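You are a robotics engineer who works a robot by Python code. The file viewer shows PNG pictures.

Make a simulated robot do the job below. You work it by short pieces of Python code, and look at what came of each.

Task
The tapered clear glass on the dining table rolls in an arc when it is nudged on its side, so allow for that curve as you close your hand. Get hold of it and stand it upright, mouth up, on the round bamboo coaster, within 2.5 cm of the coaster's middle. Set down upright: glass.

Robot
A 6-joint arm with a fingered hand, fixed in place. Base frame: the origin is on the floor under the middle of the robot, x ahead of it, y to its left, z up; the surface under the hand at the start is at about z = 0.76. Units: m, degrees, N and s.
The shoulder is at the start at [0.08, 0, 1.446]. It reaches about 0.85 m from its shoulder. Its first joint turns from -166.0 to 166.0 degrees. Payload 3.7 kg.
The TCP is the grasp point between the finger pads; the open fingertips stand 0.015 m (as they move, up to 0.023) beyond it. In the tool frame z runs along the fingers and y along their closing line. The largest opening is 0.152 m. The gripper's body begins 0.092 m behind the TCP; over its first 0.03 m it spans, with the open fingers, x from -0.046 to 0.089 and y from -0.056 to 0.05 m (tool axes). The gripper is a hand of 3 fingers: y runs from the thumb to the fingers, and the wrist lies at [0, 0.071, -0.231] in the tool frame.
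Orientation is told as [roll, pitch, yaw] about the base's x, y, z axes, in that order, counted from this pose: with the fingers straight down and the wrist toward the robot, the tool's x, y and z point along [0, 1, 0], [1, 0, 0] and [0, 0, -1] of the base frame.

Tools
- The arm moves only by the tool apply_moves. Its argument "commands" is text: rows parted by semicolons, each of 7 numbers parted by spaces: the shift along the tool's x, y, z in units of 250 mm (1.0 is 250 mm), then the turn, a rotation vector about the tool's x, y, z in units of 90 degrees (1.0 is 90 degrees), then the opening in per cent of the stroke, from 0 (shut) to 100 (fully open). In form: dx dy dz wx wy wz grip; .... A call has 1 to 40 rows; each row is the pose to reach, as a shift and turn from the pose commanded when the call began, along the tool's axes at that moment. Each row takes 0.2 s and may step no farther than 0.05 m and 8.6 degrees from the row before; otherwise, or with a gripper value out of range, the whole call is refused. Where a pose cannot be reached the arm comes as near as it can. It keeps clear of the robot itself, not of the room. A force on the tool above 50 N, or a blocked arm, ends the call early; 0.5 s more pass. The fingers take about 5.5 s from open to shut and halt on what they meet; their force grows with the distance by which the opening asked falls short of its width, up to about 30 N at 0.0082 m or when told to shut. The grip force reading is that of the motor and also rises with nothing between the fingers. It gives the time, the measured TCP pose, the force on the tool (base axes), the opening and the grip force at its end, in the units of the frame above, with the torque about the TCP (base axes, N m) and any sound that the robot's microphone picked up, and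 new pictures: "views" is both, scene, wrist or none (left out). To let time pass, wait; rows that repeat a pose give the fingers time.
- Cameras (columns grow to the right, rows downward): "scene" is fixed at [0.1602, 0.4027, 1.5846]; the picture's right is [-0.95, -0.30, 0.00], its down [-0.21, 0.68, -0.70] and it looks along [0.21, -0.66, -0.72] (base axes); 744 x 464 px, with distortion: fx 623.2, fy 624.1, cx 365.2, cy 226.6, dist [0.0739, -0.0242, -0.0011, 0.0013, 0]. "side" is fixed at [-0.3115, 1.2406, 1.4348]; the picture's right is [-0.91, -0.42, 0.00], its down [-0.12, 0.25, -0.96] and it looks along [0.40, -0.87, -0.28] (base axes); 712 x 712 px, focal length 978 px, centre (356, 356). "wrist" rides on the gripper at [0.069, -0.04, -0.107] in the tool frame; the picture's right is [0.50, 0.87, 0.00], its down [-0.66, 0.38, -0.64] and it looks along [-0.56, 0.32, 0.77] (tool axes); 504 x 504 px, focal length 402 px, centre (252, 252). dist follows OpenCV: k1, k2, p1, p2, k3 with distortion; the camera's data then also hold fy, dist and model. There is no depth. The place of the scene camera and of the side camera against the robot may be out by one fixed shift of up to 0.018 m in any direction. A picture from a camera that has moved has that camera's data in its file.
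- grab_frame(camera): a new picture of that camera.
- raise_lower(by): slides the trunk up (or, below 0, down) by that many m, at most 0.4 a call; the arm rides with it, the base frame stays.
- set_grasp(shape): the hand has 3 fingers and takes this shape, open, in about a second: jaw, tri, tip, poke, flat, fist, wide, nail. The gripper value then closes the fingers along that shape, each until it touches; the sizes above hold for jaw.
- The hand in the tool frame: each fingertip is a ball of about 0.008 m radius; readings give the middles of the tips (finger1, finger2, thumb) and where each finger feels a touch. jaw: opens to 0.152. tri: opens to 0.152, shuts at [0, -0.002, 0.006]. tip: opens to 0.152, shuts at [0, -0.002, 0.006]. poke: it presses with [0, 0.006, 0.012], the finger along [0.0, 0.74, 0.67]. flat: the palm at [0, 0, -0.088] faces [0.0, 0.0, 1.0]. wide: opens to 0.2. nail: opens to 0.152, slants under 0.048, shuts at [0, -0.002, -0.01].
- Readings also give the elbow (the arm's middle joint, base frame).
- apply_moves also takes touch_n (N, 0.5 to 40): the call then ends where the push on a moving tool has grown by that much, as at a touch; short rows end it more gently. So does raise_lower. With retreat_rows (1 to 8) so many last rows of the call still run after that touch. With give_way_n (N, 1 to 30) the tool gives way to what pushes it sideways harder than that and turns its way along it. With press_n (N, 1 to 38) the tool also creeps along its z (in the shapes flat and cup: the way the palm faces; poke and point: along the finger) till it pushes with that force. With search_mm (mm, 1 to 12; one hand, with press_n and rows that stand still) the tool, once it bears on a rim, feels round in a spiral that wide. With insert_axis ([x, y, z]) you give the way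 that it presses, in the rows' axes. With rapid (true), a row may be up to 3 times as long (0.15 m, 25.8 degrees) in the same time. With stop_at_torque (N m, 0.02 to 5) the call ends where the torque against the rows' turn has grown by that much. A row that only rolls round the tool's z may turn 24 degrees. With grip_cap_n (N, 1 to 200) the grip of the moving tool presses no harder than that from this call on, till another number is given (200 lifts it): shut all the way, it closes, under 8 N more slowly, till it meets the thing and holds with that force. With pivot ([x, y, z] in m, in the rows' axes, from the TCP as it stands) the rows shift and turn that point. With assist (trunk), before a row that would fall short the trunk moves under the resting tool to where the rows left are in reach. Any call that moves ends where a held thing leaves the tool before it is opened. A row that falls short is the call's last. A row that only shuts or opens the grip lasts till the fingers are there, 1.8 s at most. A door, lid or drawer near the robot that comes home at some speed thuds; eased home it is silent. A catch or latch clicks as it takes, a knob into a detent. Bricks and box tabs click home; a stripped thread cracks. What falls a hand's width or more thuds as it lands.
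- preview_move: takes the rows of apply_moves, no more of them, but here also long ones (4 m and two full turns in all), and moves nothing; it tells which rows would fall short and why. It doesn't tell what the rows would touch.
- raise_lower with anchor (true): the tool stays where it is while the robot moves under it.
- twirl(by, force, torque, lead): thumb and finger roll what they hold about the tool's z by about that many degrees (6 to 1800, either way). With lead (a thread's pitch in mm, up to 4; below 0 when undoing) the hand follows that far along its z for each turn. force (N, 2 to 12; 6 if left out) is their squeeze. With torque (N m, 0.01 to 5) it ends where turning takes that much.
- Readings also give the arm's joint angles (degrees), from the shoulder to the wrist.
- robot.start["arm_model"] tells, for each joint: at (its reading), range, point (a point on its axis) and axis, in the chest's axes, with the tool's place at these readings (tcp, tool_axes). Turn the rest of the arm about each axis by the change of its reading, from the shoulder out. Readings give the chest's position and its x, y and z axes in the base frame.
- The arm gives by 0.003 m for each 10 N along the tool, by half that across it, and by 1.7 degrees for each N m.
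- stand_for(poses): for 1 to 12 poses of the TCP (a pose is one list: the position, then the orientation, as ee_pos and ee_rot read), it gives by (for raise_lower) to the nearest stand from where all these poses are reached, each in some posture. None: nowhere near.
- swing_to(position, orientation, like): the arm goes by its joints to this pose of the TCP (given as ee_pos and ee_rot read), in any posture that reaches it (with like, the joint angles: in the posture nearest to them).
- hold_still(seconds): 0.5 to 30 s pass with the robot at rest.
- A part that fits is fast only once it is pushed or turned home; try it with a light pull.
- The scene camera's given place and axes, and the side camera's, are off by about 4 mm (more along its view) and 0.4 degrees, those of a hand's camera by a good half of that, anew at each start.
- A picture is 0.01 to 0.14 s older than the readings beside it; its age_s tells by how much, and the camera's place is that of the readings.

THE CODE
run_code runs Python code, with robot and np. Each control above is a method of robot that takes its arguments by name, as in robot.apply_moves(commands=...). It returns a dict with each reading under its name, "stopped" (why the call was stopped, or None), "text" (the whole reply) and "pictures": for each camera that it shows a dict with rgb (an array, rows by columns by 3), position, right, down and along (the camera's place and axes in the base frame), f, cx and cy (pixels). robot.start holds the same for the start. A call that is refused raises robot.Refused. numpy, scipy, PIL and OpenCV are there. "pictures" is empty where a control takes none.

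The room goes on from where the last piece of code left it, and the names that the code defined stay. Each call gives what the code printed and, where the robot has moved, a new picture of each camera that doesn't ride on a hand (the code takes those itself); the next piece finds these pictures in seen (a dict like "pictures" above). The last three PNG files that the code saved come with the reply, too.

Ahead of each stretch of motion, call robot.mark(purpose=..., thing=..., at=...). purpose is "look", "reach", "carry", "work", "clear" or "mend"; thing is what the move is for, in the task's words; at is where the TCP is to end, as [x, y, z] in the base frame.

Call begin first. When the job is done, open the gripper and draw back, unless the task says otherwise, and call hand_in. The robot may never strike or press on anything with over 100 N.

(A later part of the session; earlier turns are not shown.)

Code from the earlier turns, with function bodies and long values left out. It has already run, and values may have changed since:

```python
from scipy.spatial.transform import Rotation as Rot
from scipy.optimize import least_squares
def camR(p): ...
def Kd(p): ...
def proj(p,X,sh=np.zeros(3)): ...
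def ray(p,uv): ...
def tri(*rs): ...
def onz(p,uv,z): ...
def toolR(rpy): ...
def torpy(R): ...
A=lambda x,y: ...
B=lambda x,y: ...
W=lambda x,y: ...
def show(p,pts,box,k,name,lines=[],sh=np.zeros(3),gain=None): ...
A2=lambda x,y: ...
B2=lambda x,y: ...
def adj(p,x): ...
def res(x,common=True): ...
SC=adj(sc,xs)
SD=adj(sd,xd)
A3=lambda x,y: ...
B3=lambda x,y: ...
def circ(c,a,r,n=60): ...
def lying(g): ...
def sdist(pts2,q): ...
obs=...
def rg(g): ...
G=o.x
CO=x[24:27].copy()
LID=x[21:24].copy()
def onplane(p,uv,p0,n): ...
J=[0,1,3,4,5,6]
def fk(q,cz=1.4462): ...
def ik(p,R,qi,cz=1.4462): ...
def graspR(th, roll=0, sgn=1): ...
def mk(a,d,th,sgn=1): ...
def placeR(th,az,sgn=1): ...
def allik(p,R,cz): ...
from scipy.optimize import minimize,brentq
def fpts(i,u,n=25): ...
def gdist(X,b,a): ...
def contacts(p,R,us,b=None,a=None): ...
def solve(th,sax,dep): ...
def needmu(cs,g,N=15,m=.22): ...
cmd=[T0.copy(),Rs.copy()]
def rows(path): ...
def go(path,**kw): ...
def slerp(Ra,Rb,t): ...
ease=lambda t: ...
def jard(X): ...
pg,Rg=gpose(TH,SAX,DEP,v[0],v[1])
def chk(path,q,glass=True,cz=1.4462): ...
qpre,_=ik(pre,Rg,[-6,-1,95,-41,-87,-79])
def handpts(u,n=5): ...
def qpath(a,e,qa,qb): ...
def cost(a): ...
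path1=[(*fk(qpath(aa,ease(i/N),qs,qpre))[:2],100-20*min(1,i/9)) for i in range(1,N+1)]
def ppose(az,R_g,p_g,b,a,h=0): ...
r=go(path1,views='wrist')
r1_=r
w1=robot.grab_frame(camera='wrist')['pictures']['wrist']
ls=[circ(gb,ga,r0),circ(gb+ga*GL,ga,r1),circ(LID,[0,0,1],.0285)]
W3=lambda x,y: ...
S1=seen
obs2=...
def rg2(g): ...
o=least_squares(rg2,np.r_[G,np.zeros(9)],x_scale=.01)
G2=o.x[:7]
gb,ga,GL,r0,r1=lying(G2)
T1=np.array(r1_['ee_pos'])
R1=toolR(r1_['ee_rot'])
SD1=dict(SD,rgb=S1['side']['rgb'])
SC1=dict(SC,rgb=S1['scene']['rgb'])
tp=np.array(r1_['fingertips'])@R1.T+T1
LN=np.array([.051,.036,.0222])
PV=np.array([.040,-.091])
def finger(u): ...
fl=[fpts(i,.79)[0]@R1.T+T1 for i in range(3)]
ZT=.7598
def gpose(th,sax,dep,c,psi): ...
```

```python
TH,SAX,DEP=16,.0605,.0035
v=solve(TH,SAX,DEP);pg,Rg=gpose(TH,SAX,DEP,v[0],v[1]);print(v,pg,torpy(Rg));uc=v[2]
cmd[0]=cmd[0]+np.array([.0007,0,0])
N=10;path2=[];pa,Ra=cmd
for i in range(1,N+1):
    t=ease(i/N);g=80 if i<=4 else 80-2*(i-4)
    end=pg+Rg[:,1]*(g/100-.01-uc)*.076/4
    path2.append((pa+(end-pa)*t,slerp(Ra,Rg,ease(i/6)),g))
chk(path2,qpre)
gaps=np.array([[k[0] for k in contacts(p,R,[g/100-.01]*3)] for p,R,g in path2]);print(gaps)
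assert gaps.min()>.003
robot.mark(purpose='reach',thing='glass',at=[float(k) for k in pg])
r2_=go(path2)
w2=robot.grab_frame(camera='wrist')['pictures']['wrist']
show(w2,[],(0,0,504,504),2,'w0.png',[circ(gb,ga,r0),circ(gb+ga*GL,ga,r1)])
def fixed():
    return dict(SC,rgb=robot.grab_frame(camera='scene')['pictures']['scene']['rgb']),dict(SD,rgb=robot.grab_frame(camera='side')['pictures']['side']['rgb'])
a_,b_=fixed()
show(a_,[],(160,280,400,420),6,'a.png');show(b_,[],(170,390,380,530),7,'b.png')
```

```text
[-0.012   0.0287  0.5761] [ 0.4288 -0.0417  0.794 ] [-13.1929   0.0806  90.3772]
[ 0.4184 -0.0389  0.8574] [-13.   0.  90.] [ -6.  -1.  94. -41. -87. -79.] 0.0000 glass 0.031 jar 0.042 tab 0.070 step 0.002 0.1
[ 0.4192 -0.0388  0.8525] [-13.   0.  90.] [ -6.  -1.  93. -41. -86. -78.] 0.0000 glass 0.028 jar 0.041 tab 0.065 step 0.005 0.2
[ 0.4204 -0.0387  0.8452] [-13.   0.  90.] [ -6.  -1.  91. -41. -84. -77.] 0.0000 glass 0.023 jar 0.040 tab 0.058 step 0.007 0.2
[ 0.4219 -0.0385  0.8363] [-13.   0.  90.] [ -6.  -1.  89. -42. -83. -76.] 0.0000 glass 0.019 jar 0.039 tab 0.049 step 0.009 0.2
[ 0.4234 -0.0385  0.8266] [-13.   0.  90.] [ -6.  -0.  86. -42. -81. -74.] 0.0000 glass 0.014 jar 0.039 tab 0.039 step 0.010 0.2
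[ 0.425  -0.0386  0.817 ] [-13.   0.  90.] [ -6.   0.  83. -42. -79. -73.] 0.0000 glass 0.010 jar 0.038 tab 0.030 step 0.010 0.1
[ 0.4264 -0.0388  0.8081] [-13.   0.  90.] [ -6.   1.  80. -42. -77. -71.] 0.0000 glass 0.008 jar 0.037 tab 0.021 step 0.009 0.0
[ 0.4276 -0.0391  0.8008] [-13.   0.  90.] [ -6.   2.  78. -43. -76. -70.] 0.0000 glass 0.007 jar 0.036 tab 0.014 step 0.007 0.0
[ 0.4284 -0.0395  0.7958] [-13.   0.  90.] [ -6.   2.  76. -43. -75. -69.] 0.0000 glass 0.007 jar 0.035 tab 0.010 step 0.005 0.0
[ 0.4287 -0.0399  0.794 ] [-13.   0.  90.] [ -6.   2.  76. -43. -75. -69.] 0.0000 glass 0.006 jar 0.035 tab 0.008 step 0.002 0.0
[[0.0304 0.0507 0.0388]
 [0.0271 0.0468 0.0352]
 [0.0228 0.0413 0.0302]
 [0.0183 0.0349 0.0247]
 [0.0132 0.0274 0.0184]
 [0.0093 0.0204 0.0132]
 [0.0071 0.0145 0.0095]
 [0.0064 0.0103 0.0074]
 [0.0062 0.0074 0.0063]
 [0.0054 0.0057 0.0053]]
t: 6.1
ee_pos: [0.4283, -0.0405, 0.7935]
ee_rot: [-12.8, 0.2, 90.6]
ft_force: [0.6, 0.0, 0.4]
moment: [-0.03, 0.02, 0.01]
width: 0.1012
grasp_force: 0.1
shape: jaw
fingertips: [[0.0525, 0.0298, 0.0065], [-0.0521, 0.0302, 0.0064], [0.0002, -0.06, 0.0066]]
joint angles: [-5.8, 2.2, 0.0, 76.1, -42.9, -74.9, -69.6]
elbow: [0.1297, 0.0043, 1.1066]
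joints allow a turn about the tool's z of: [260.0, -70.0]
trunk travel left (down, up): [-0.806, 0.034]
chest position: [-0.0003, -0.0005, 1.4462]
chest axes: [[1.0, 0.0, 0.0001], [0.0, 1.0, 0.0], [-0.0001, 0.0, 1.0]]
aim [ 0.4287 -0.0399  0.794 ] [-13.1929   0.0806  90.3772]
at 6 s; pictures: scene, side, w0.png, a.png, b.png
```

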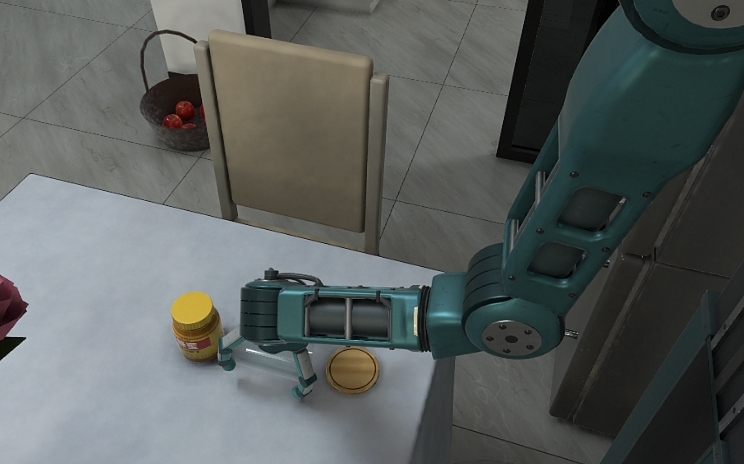

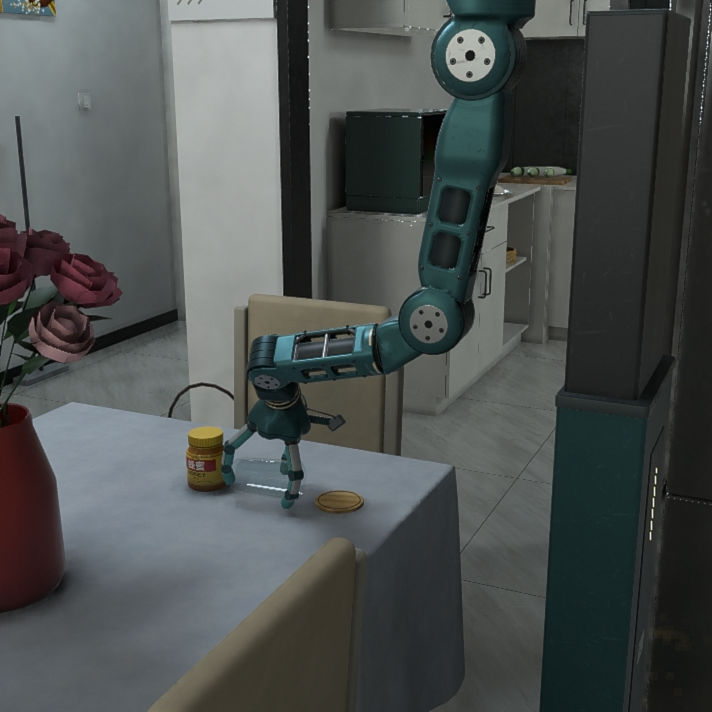

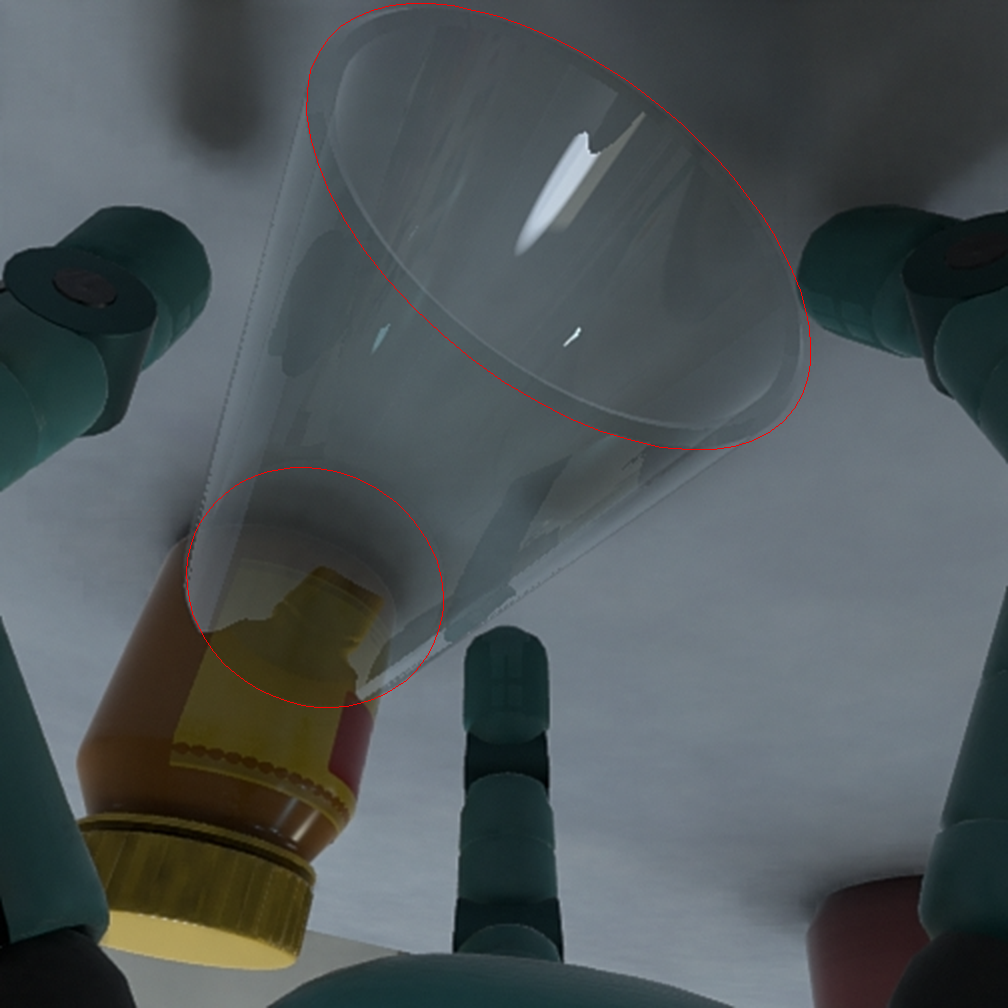

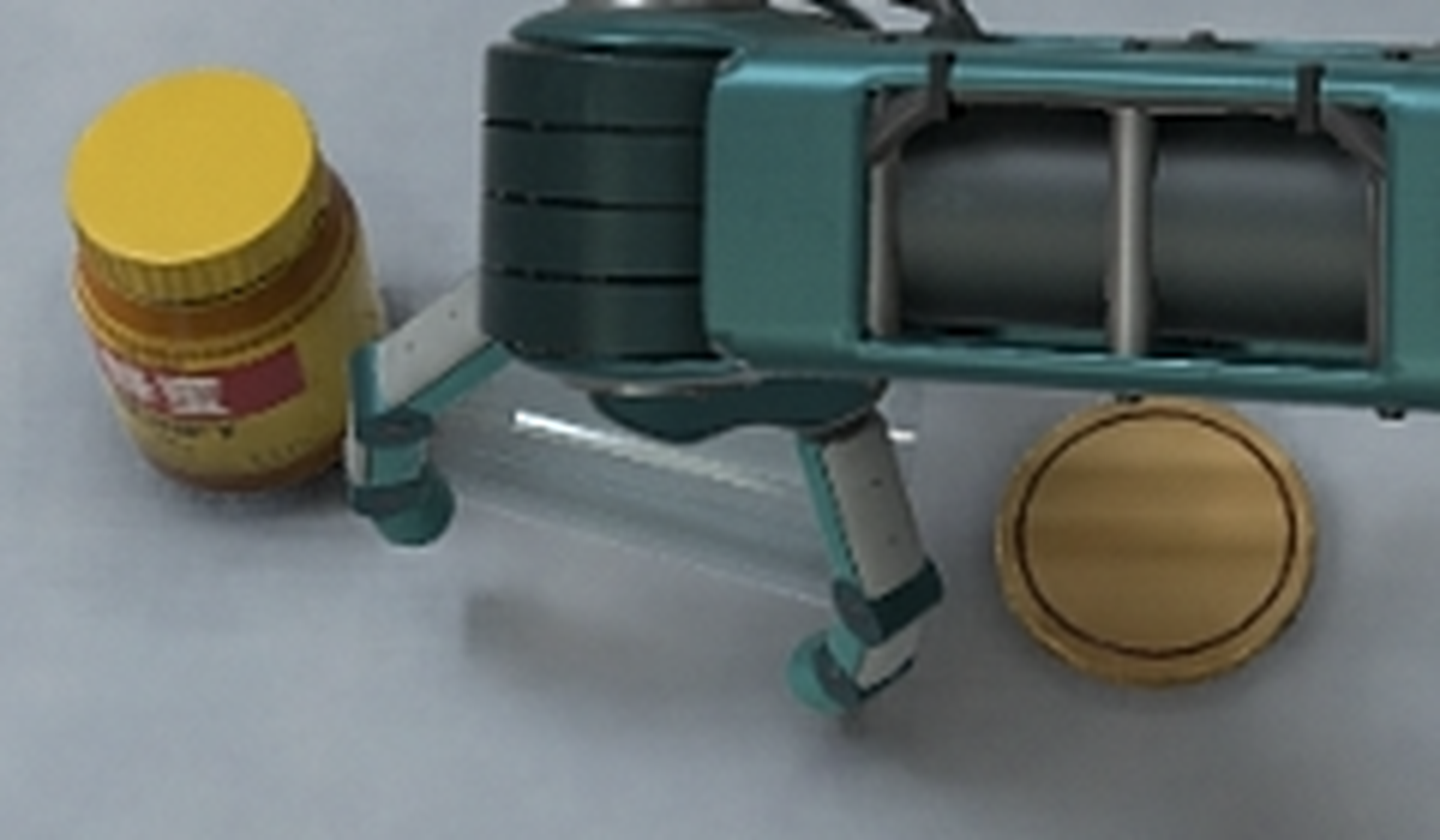

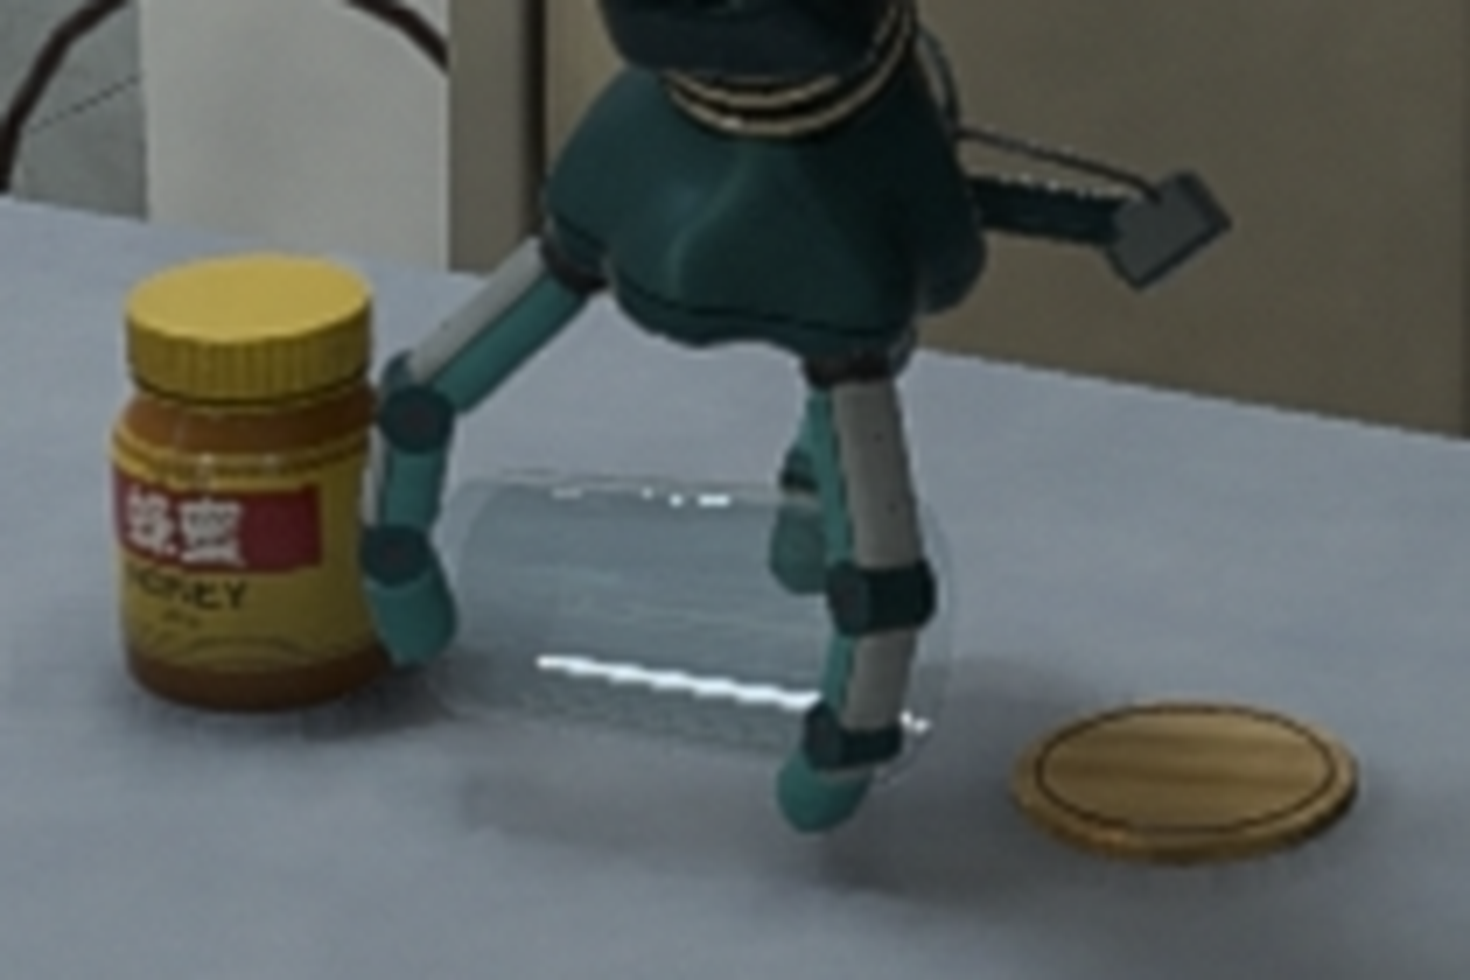

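```python
pa=cmd[0].copy();pe=pg+[0,.0004,0]
path3=[(pa+(pe-pa)*t,Rg,g) for t,g in((.35,64),(.7,60),(1,56),(1,0))]
r3_=go(path3,grip_cap_n=14)
w3=robot.grab_frame(camera='wrist')['pictures']['wrist']
show(w3,[],(0,0,504,504),2,'w0.png',[circ(gb,ga,r0),circ(gb+ga*GL,ga,r1)])
a_,b_=fixed()
show(a_,[],(160,280,400,420),6,'a.png');show(b_,[],(170,390,380,530),7,'b.png')
```

```text
t: 7.8
ee_pos: [0.428, -0.0415, 0.7945]
ee_rot: [-12.9, 0.2, 90.6]
ft_force: [0.6, -0.2, -0.2]
moment: [0.05, -0.05, 0.03]
width: 0.0761
grasp_force: 13.5
shape: jaw
fingertips: [[0.0348, 0.0193, 0.0048], [-0.0374, 0.0215, 0.0055], [0.0, -0.051, 0.0067]]
touch: [[0.035, 0.0156, 0.0034], [-0.0355, 0.0141, 0.0064], [-0.0002, -0.0453, 0.0048]]
joint angles: [-5.6, 2.2, 0.0, 76.0, -42.9, -74.6, -69.7]
elbow: [0.1297, 0.0043, 1.1066]
joints allow a turn about the tool's z of: [260.0, -70.0]
trunk travel left (down, up): [-0.806, 0.034]
chest position: [-0.0, -0.0005, 1.4462]
chest axes: [[1.0, 0.0, -0.0001], [0.0, 1.0, 0.0], [0.0001, 0.0, 1.0]]
aim [ 0.4288 -0.0413  0.794 ] [-13.1929   0.0806  90.3772]
at 8 s; pictures: scene, side, w0.png, a.png, b.png
```

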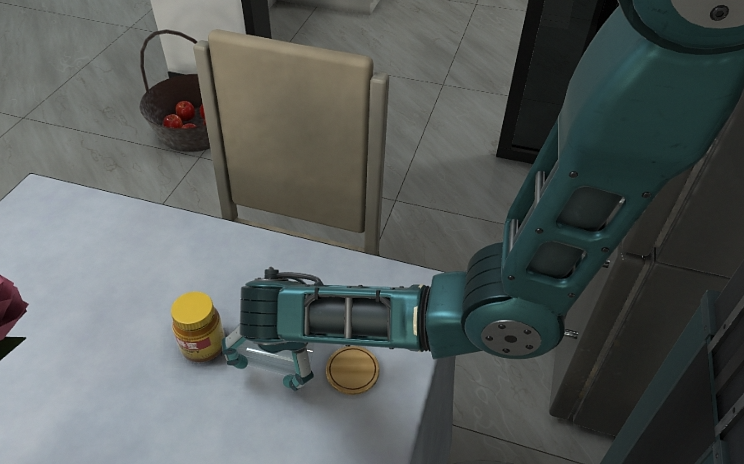

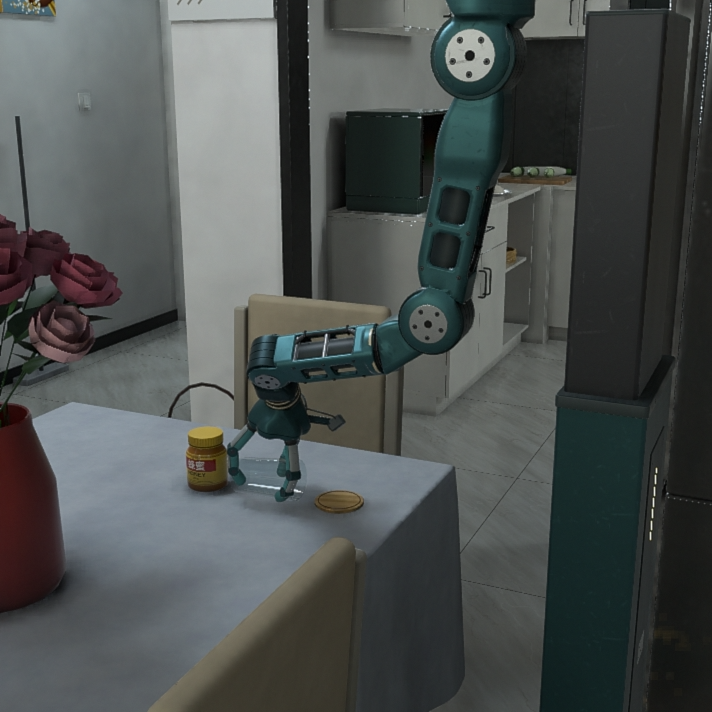

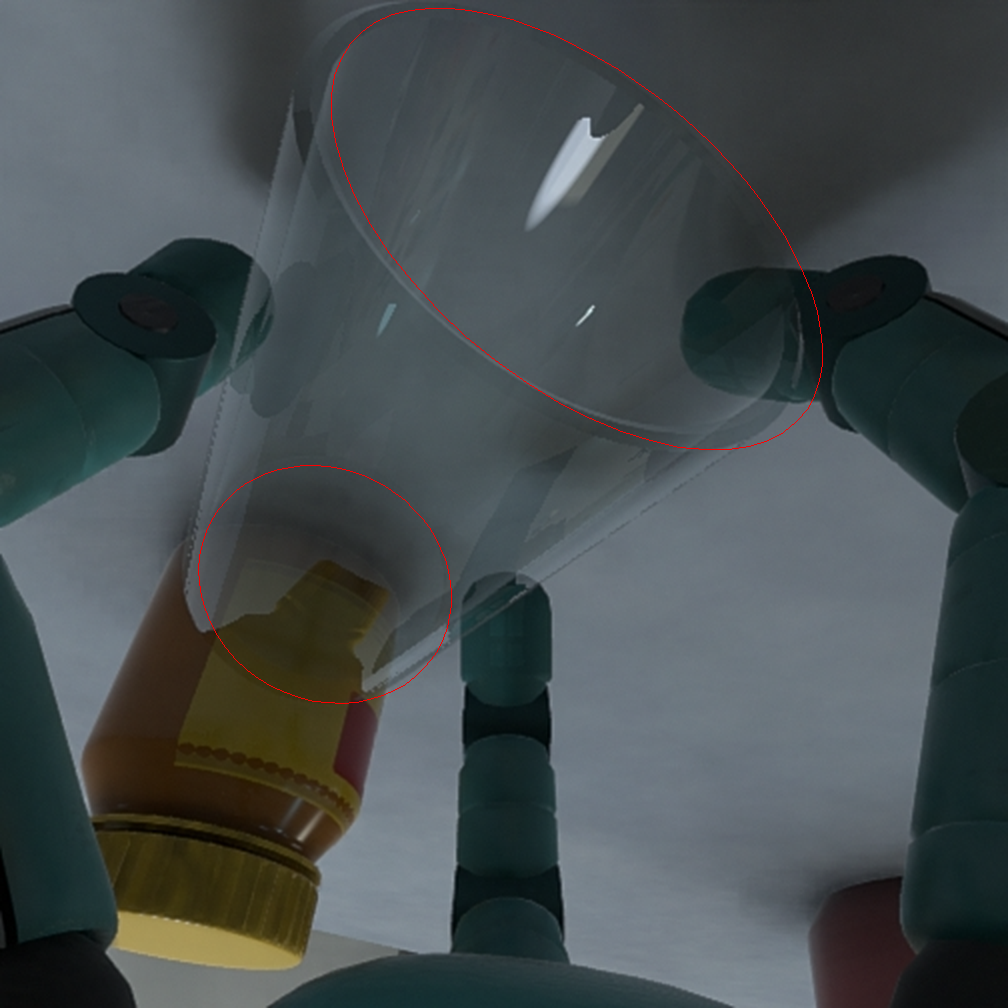

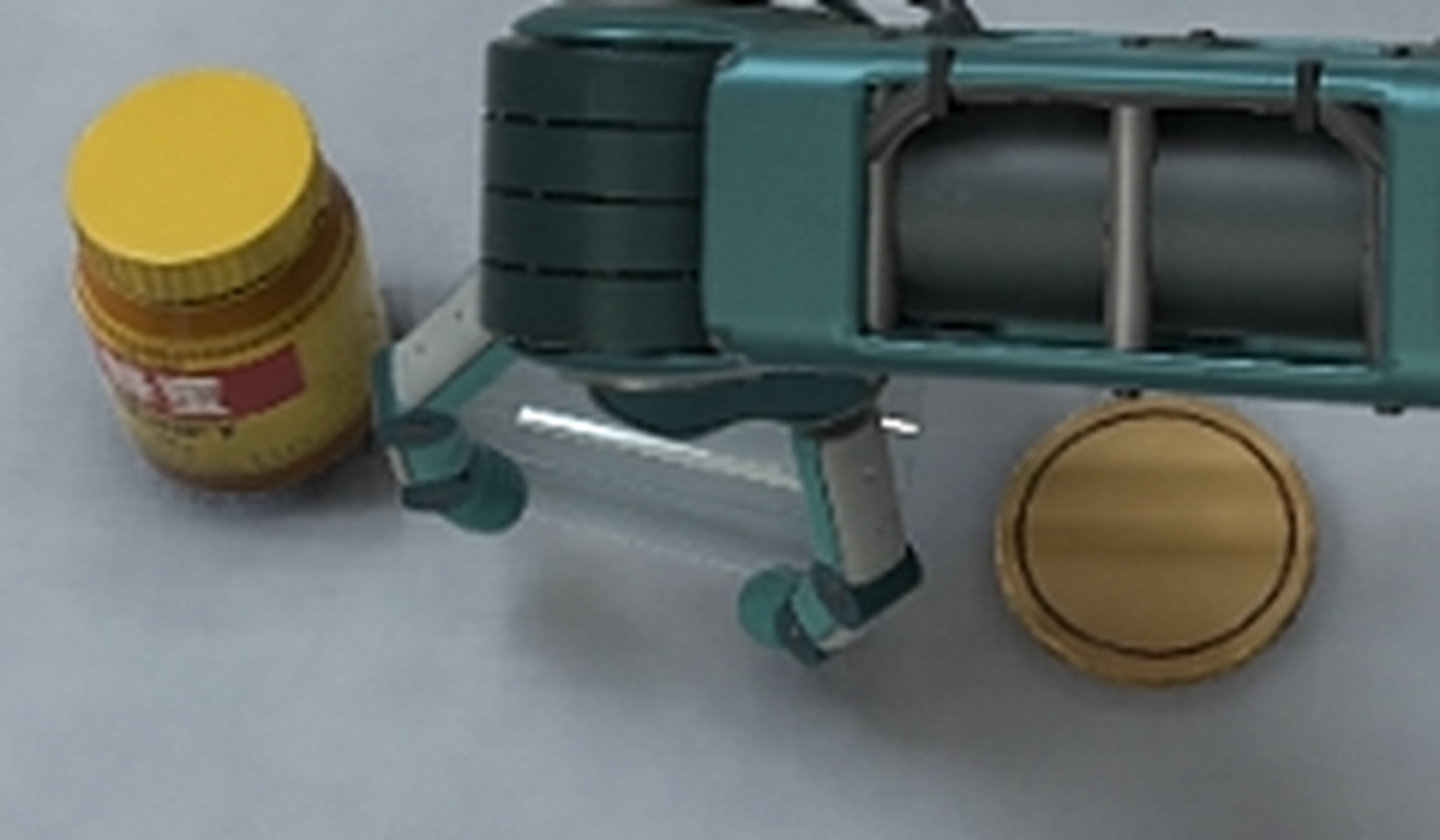

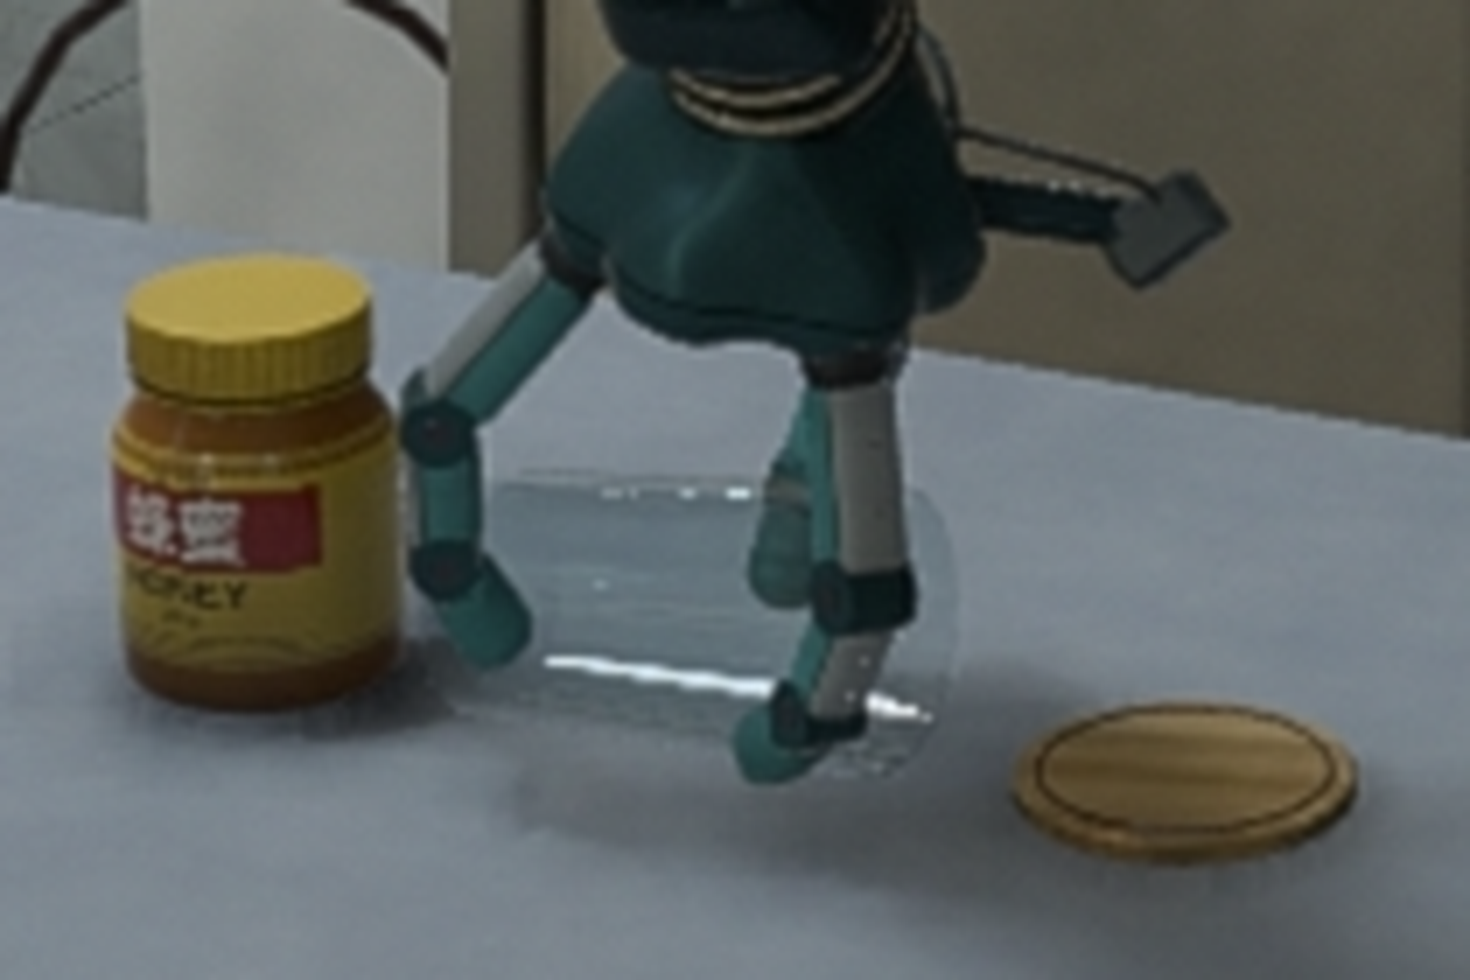

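```python
gb3=gb+[0,-.0025,0]
pa,Ra=cmd[0].copy(),cmd[1].copy()
AZ=280
ph,Rh=ppose(AZ,Ra,pa,gb3,ga,.024)
bt=Ra.T@(gb3-pa);at=Ra.T@ga
pl=pa+[-.004,0,.025]
pathL=[(pa+(pl-pa)*t,Ra,0) for t in(.15,.45,.8,1)]
cA=pl+[-.01,0,.05];cB=ph+[.01,0,.04]
N=26;pathC=[]
for i in range(1,N+1):
    t=ease(i/N)*.6+.4*np.sin(i/N*np.pi/2);p=(1-t)**3*pl+3*t*(1-t)**2*cA+3*t*t*(1-t)*cB+t**3*ph
    pathC.append((p,slerp(Ra,Rh,ease(i/N)),0))
GP=np.r_[circ(bt,at,r0),circ(bt+at*GL,at,r1)];H,hr=handpts(.5);q=np.array(r3_['joint angles'])[J]
for p,R,g in pathL+pathC:
    q,e=ik(p,R,q);X=GP@R.T+p;Y=H@R.T+p
    print(p,np.round(q),'%.3f glass tab %.3f jar %.3f hand tab %.3f jar %.3f'%(e,X[:,2].min()-ZT,jard(X).min(),(Y[:,2]-hr).min()-ZT,(jard(Y)-hr).min()))
pv=robot.preview_move(commands=rows(pathL+pathC+[(ph-[0,0,.03],Rh,0)]))['text'];print(pv)
assert 'every row' in pv
robot.mark(purpose='carry',thing='glass',at=[float(k) for k in ph-[0,0,.024]])
r4_=go(pathL)
w4=robot.grab_frame(camera='wrist')['pictures']['wrist']
show(w4,[],(0,0,504,504),2,'w0.png')
a_,b_=fixed()
show(b_,[],(170,390,380,530),7,'b.png')
```

```text
[ 0.4282 -0.0413  0.7977] [ -6.   2.  77. -43. -75. -70.] 0.000 glass tab 0.004 jar 0.023 hand tab 0.015 jar 0.039
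[ 0.427  -0.0413  0.8052] [ -6.   1.  80. -43. -77. -71.] 0.000 glass tab 0.011 jar 0.024 hand tab 0.022 jar 0.040
[ 0.4256 -0.0413  0.814 ] [ -6.   1.  82. -42. -78. -73.] 0.000 glass tab 0.020 jar 0.025 hand tab 0.031 jar 0.041
[ 0.4248 -0.0413  0.819 ] [ -6.   0.  84. -42. -79. -73.] 0.000 glass tab 0.025 jar 0.026 hand tab 0.036 jar 0.042
[ 0.4238 -0.0413  0.8229] [ -6.   0.  85. -42. -80. -74.] 0.000 glass tab 0.029 jar 0.027 hand tab 0.040 jar 0.043
[ 0.4221 -0.0416  0.8275] [ -6.  -0.  86. -43. -81. -76.] 0.000 glass tab 0.033 jar 0.028 hand tab 0.044 jar 0.045
[ 0.4196 -0.0421  0.8324] [ -7.  -0.  87. -44. -82. -78.] 0.000 glass tab 0.037 jar 0.029 hand tab 0.050 jar 0.048
[ 0.4162 -0.043   0.8375] [ -8.  -0.  88. -45. -83. -80.] 0.000 glass tab 0.040 jar 0.032 hand tab 0.055 jar 0.053
[ 0.4118 -0.0442  0.8427] [ -9.  -0.  88. -47. -85. -83.] 0.000 glass tab 0.044 jar 0.035 hand tab 0.061 jar 0.058
[ 0.4063 -0.0457  0.8479] [-11.  -0.  89. -49. -86. -87.] 0.000 glass tab 0.047 jar 0.039 hand tab 0.067 jar 0.065
[ 0.3999 -0.0477  0.8529] [-13.  -0.  89. -52. -87. -90.] 0.000 glass tab 0.050 jar 0.044 hand tab 0.074 jar 0.074
[ 0.3926 -0.0499  0.8575] [-14.  -1.  89. -54. -87. -94.] 0.000 glass tab 0.052 jar 0.050 hand tab 0.076 jar 0.083
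[ 0.3846 -0.0523  0.8616] [-16.  -1.  89. -57. -88. -98.] 0.000 glass tab 0.053 jar 0.057 hand tab 0.076 jar 0.093
[ 0.3761 -0.055   0.8651] [ -19.   -2.   89.  -60.  -88. -102.] 0.000 glass tab 0.054 jar 0.065 hand tab 0.076 jar 0.105
[ 0.3673 -0.0578  0.8679] [ -21.   -2.   88.  -63.  -88. -105.] 0.000 glass tab 0.054 jar 0.074 hand tab 0.075 jar 0.117
[ 0.3584 -0.0606  0.87  ] [ -23.   -3.   87.  -65.  -88. -109.] 0.000 glass tab 0.053 jar 0.083 hand tab 0.073 jar 0.123
[ 0.3497 -0.0633  0.8713] [ -26.   -4.   86.  -68.  -87. -112.] 0.000 glass tab 0.052 jar 0.093 hand tab 0.071 jar 0.127
[ 0.3414 -0.0659  0.8718] [ -28.   -5.   84.  -70.  -87. -115.] 0.000 glass tab 0.051 jar 0.103 hand tab 0.069 jar 0.130
[ 0.3338 -0.0682  0.8716] [ -31.   -6.   82.  -72.  -86. -118.] 0.000 glass tab 0.049 jar 0.113 hand tab 0.066 jar 0.132
[ 0.3269 -0.0703  0.8707] [ -33.   -6.   80.  -74.  -86. -120.] 0.000 glass tab 0.047 jar 0.123 hand tab 0.063 jar 0.133
[ 0.3209 -0.0721  0.8691] [ -36.   -7.   77.  -76.  -85. -122.] 0.000 glass tab 0.044 jar 0.132 hand tab 0.059 jar 0.134
[ 0.3158 -0.0736  0.8671] [ -38.   -8.   75.  -78.  -85. -124.] 0.000 glass tab 0.042 jar 0.140 hand tab 0.055 jar 0.136
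[ 0.3117 -0.0747  0.8646] [ -40.   -8.   72.  -79.  -84. -126.] 0.000 glass tab 0.040 jar 0.147 hand tab 0.051 jar 0.137
[ 0.3086 -0.0755  0.862 ] [ -42.   -8.   69.  -80.  -84. -127.] 0.000 glass tab 0.037 jar 0.154 hand tab 0.047 jar 0.139
[ 0.3062 -0.076   0.8593] [ -44.   -8.   67.  -81.  -83. -128.] 0.000 glass tab 0.035 jar 0.159 hand tab 0.043 jar 0.140
[ 0.3045 -0.0764  0.8568] [ -46.   -8.   64.  -81.  -83. -129.] 0.000 glass tab 0.033 jar 0.163 hand tab 0.041 jar 0.142
[ 0.3035 -0.0765  0.8545] [ -47.   -8.   62.  -82.  -82. -130.] 0.000 glass tab 0.032 jar 0.166 hand tab 0.038 jar 0.144
[ 0.3028 -0.0766  0.8528] [ -48.   -8.   60.  -82.  -82. -130.] 0.000 glass tab 0.031 jar 0.168 hand tab 0.037 jar 0.145
[ 0.3025 -0.0766  0.8516] [ -48.   -8.   59.  -83.  -81. -130.] 0.000 glass tab 0.030 jar 0.169 hand tab 0.035 jar 0.145
[ 0.3024 -0.0766  0.8512] [ -49.   -7.   59.  -83.  -81. -131.] 0.000 glass tab 0.030 jar 0.169 hand tab 0.035 jar 0.146
every row is in reach
fingertips at the last pose, as now bent (base frame): [[0.284, -0.095, 0.853], [0.282, -0.075, 0.784], [0.353, -0.074, 0.821]]
t: 9.1
ee_pos: [0.4251, -0.0406, 0.8203]
ee_rot: [-12.7, 0.2, 90.6]
ft_force: [-0.7, -0.3, -0.9]
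moment: [0.02, -0.02, 0.0]
width: 0.0758
grasp_force: 14.0
shape: jaw
fingertips: [[0.0348, 0.0193, 0.0048], [-0.0355, 0.0215, 0.0048], [0.0, -0.051, 0.0067]]
touch: [[0.0345, 0.0155, 0.003], [-0.0366, 0.0159, 0.0063], [0.0, -0.0461, 0.0048]]
joint angles: [-5.7, 0.3, 0.0, 84.0, -41.9, -79.4, -74.0]
elbow: [0.1182, 0.0046, 1.1034]
joints allow a turn about the tool's z of: [270.0, -70.0]
trunk travel left (down, up): [-0.806, 0.034]
chest position: [-0.0, -0.0006, 1.4461]
chest axes: [[1.0, 0.0, -0.0002], [0.0, 1.0, 0.0], [0.0002, 0.0, 1.0]]
aim [ 0.4248 -0.0413  0.819 ] [-13.1929   0.0806  90.3772]
at 9 s; pictures: scene, side, w0.png, b.png
```

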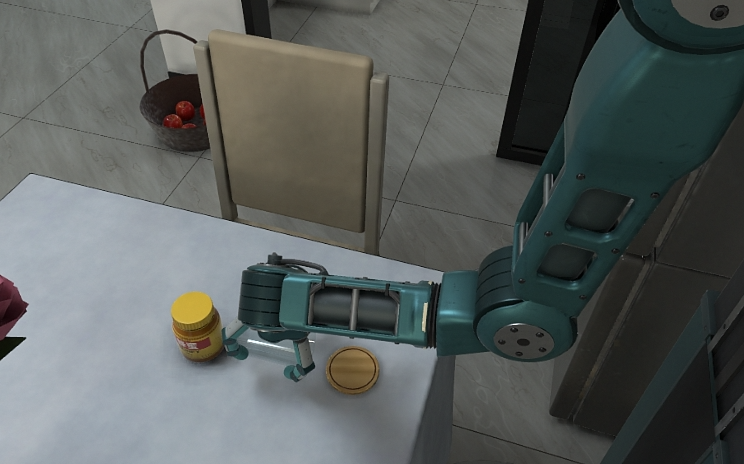

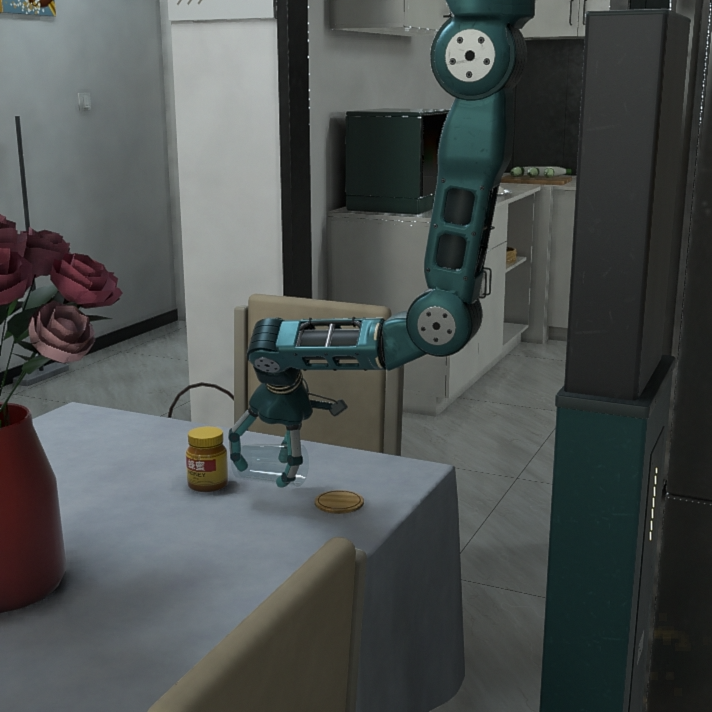

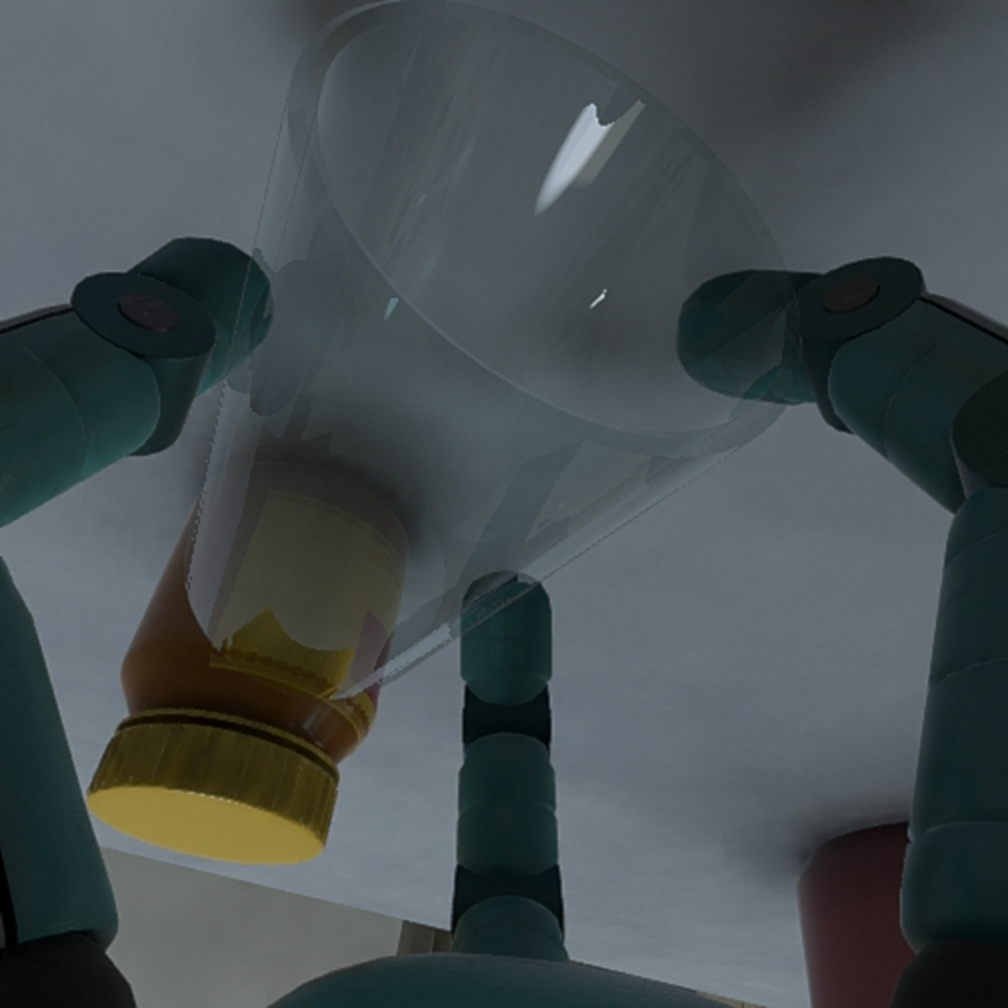

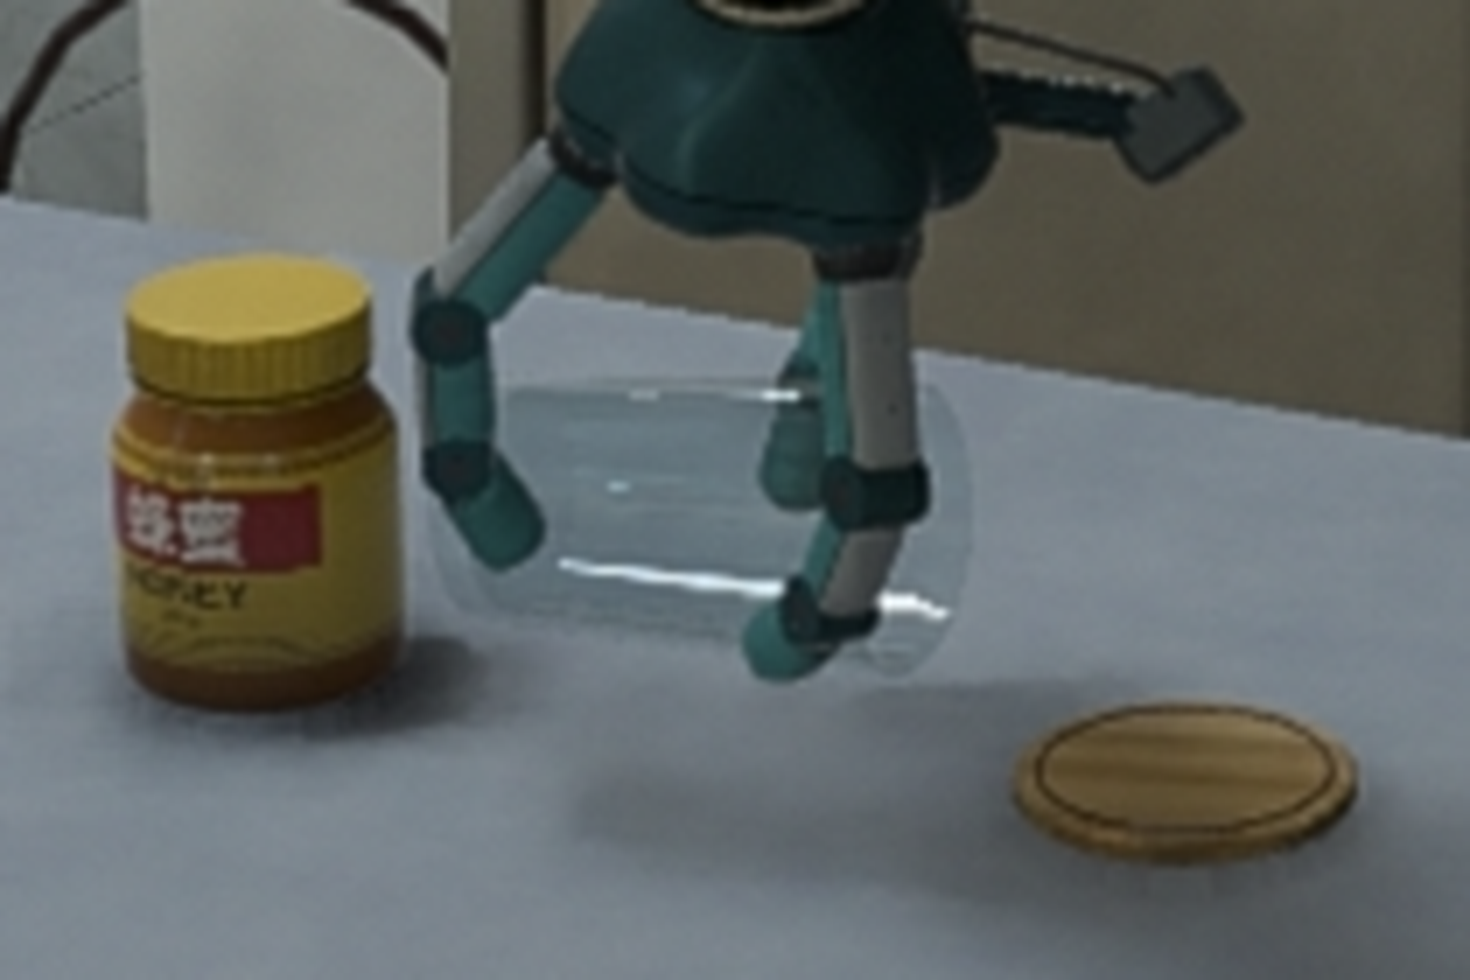

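```python
def fitglass(obs,b,a):
    def un(v):
        a2=Rot.from_rotvec(v[3:6]).apply(a);return b+v[:3],a2
    def f(v):
        b2,a2=un(v);c0,c1=circ(b2+a2*.001,a2,r0),circ(b2+a2*GL,a2,r1);r=[]
        for c,o,m,wt in obs:
            if o: r.append(wt*sdist(proj(c,np.r_[c0,c1]),o))
            if m: r.append(wt*sdist(proj(c,c1),m))
        return np.concatenate(r+[v[3:6]])
    o=least_squares(f,np.zeros(6),x_scale=.01,loss='soft_l1');print('res',np.abs(o.fun).max());return un(o.x)
T4=np.array(r4_['ee_pos']);R4=toolR(r4_['ee_rot'])
b4,a4=fitglass([(w4,[W(*p) for p in[(282,125),(255,240),(222,380),(193,520),(187,585),(213,645),(380,690),(455,640),(560,573),(700,478),(770,428),(790,262),(725,168),(645,92),(500,14),(350,11),(300,58)]],[W(*p) for p in[(660,453),(590,440)]],1)],T4+R4@bt,R4@at)
print(bt,at,'->',R4.T@(b4-T4),R4.T@a4)
assert np.linalg.norm(R4.T@(b4-T4)-bt)<.006 and (R4.T@a4)@at>.995
bt,at=R4.T@(b4-T4),R4.T@a4
CO[2]=.766
ph,Rh=ppose(AZ,R4,T4,b4,a4,.018);cB=ph+[.01,0,.045]
N=24;pathC=[]
for i in range(1,N+1):
    t=ease(i/N)*.6+.4*np.sin(i/N*np.pi/2);p=(1-t)**3*pl+3*t*(1-t)**2*cA+3*t*t*(1-t)*cB+t**3*ph
    pathC.append((p,slerp(Ra,Rh,ease(i/N)),0))
pv=robot.preview_move(commands=rows(pathC+[(ph-[0,0,.025],Rh,0)]))['text'];print(pv)
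assert 'every row' in pv
robot.mark(purpose='carry',thing='glass',at=[float(k) for k in ph-[0,0,.018]])
r5_=go(pathC)
w5=robot.grab_frame(camera='wrist')['pictures']['wrist']
T5=np.array(r5_['ee_pos']);R5=toolR(r5_['ee_rot']);b5,a5=T5+R5@bt,R5@at
ls=[circ(b5,a5,r0),circ(b5+a5*GL,a5,r1),circ(CO,[0,0,1],.04)]
show(w5,[],(0,0,504,504),2,'w0.png',ls)
a_,b_=fixed()
show(a_,[],(280,280,440,420),7,'a.png',ls);show(b_,[],(280,400,420,530),8,'b.png',ls)
```

```text
res 2.0365570716319326
[-0.0591 -0.0132  0.0195] [ 0.9609 -0.0287 -0.2755] -> [-0.0597 -0.0131  0.0202] [ 0.9578 -0.0316 -0.2857]
every row is in reach
fingertips at the last pose, as now bent (base frame): [[0.284, -0.096, 0.853], [0.282, -0.075, 0.785], [0.353, -0.075, 0.822]]
t: 14.4
ee_pos: [0.3012, -0.0762, 0.847]
ee_rot: [73.3, 2.1, -170.4]
ft_force: [-0.9, 0.4, -2.0]
moment: [0.01, 0.0, 0.01]
width: 0.076
grasp_force: 14.1
shape: jaw
fingertips: [[0.0348, 0.0193, 0.0048], [-0.0355, 0.0215, 0.0048], [0.0, -0.051, 0.0067]]
touch: [[0.0347, 0.0148, 0.0032], [-0.0357, 0.0146, 0.0066], [0.0002, -0.0449, 0.005]]
joint angles: [-48.6, -7.6, 0.0, 58.6, -82.6, -80.9, -129.2]
elbow: [0.0743, -0.0071, 1.1026]
joints allow a turn about the tool's z of: [30.0, -30.0]
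trunk travel left (down, up): [-0.806, 0.034]
chest position: [-0.0001, -0.0006, 1.4462]
chest axes: [[1.0, 0.0, -0.0001], [0.0, 1.0, 0.0001], [0.0001, -0.0001, 1.0]]
aim [ 0.3023 -0.0768  0.8465] [  73.3911    1.8107 -170.54  ]
at 14 s; pictures: scene, side, w0.png, a.png, b.png
```

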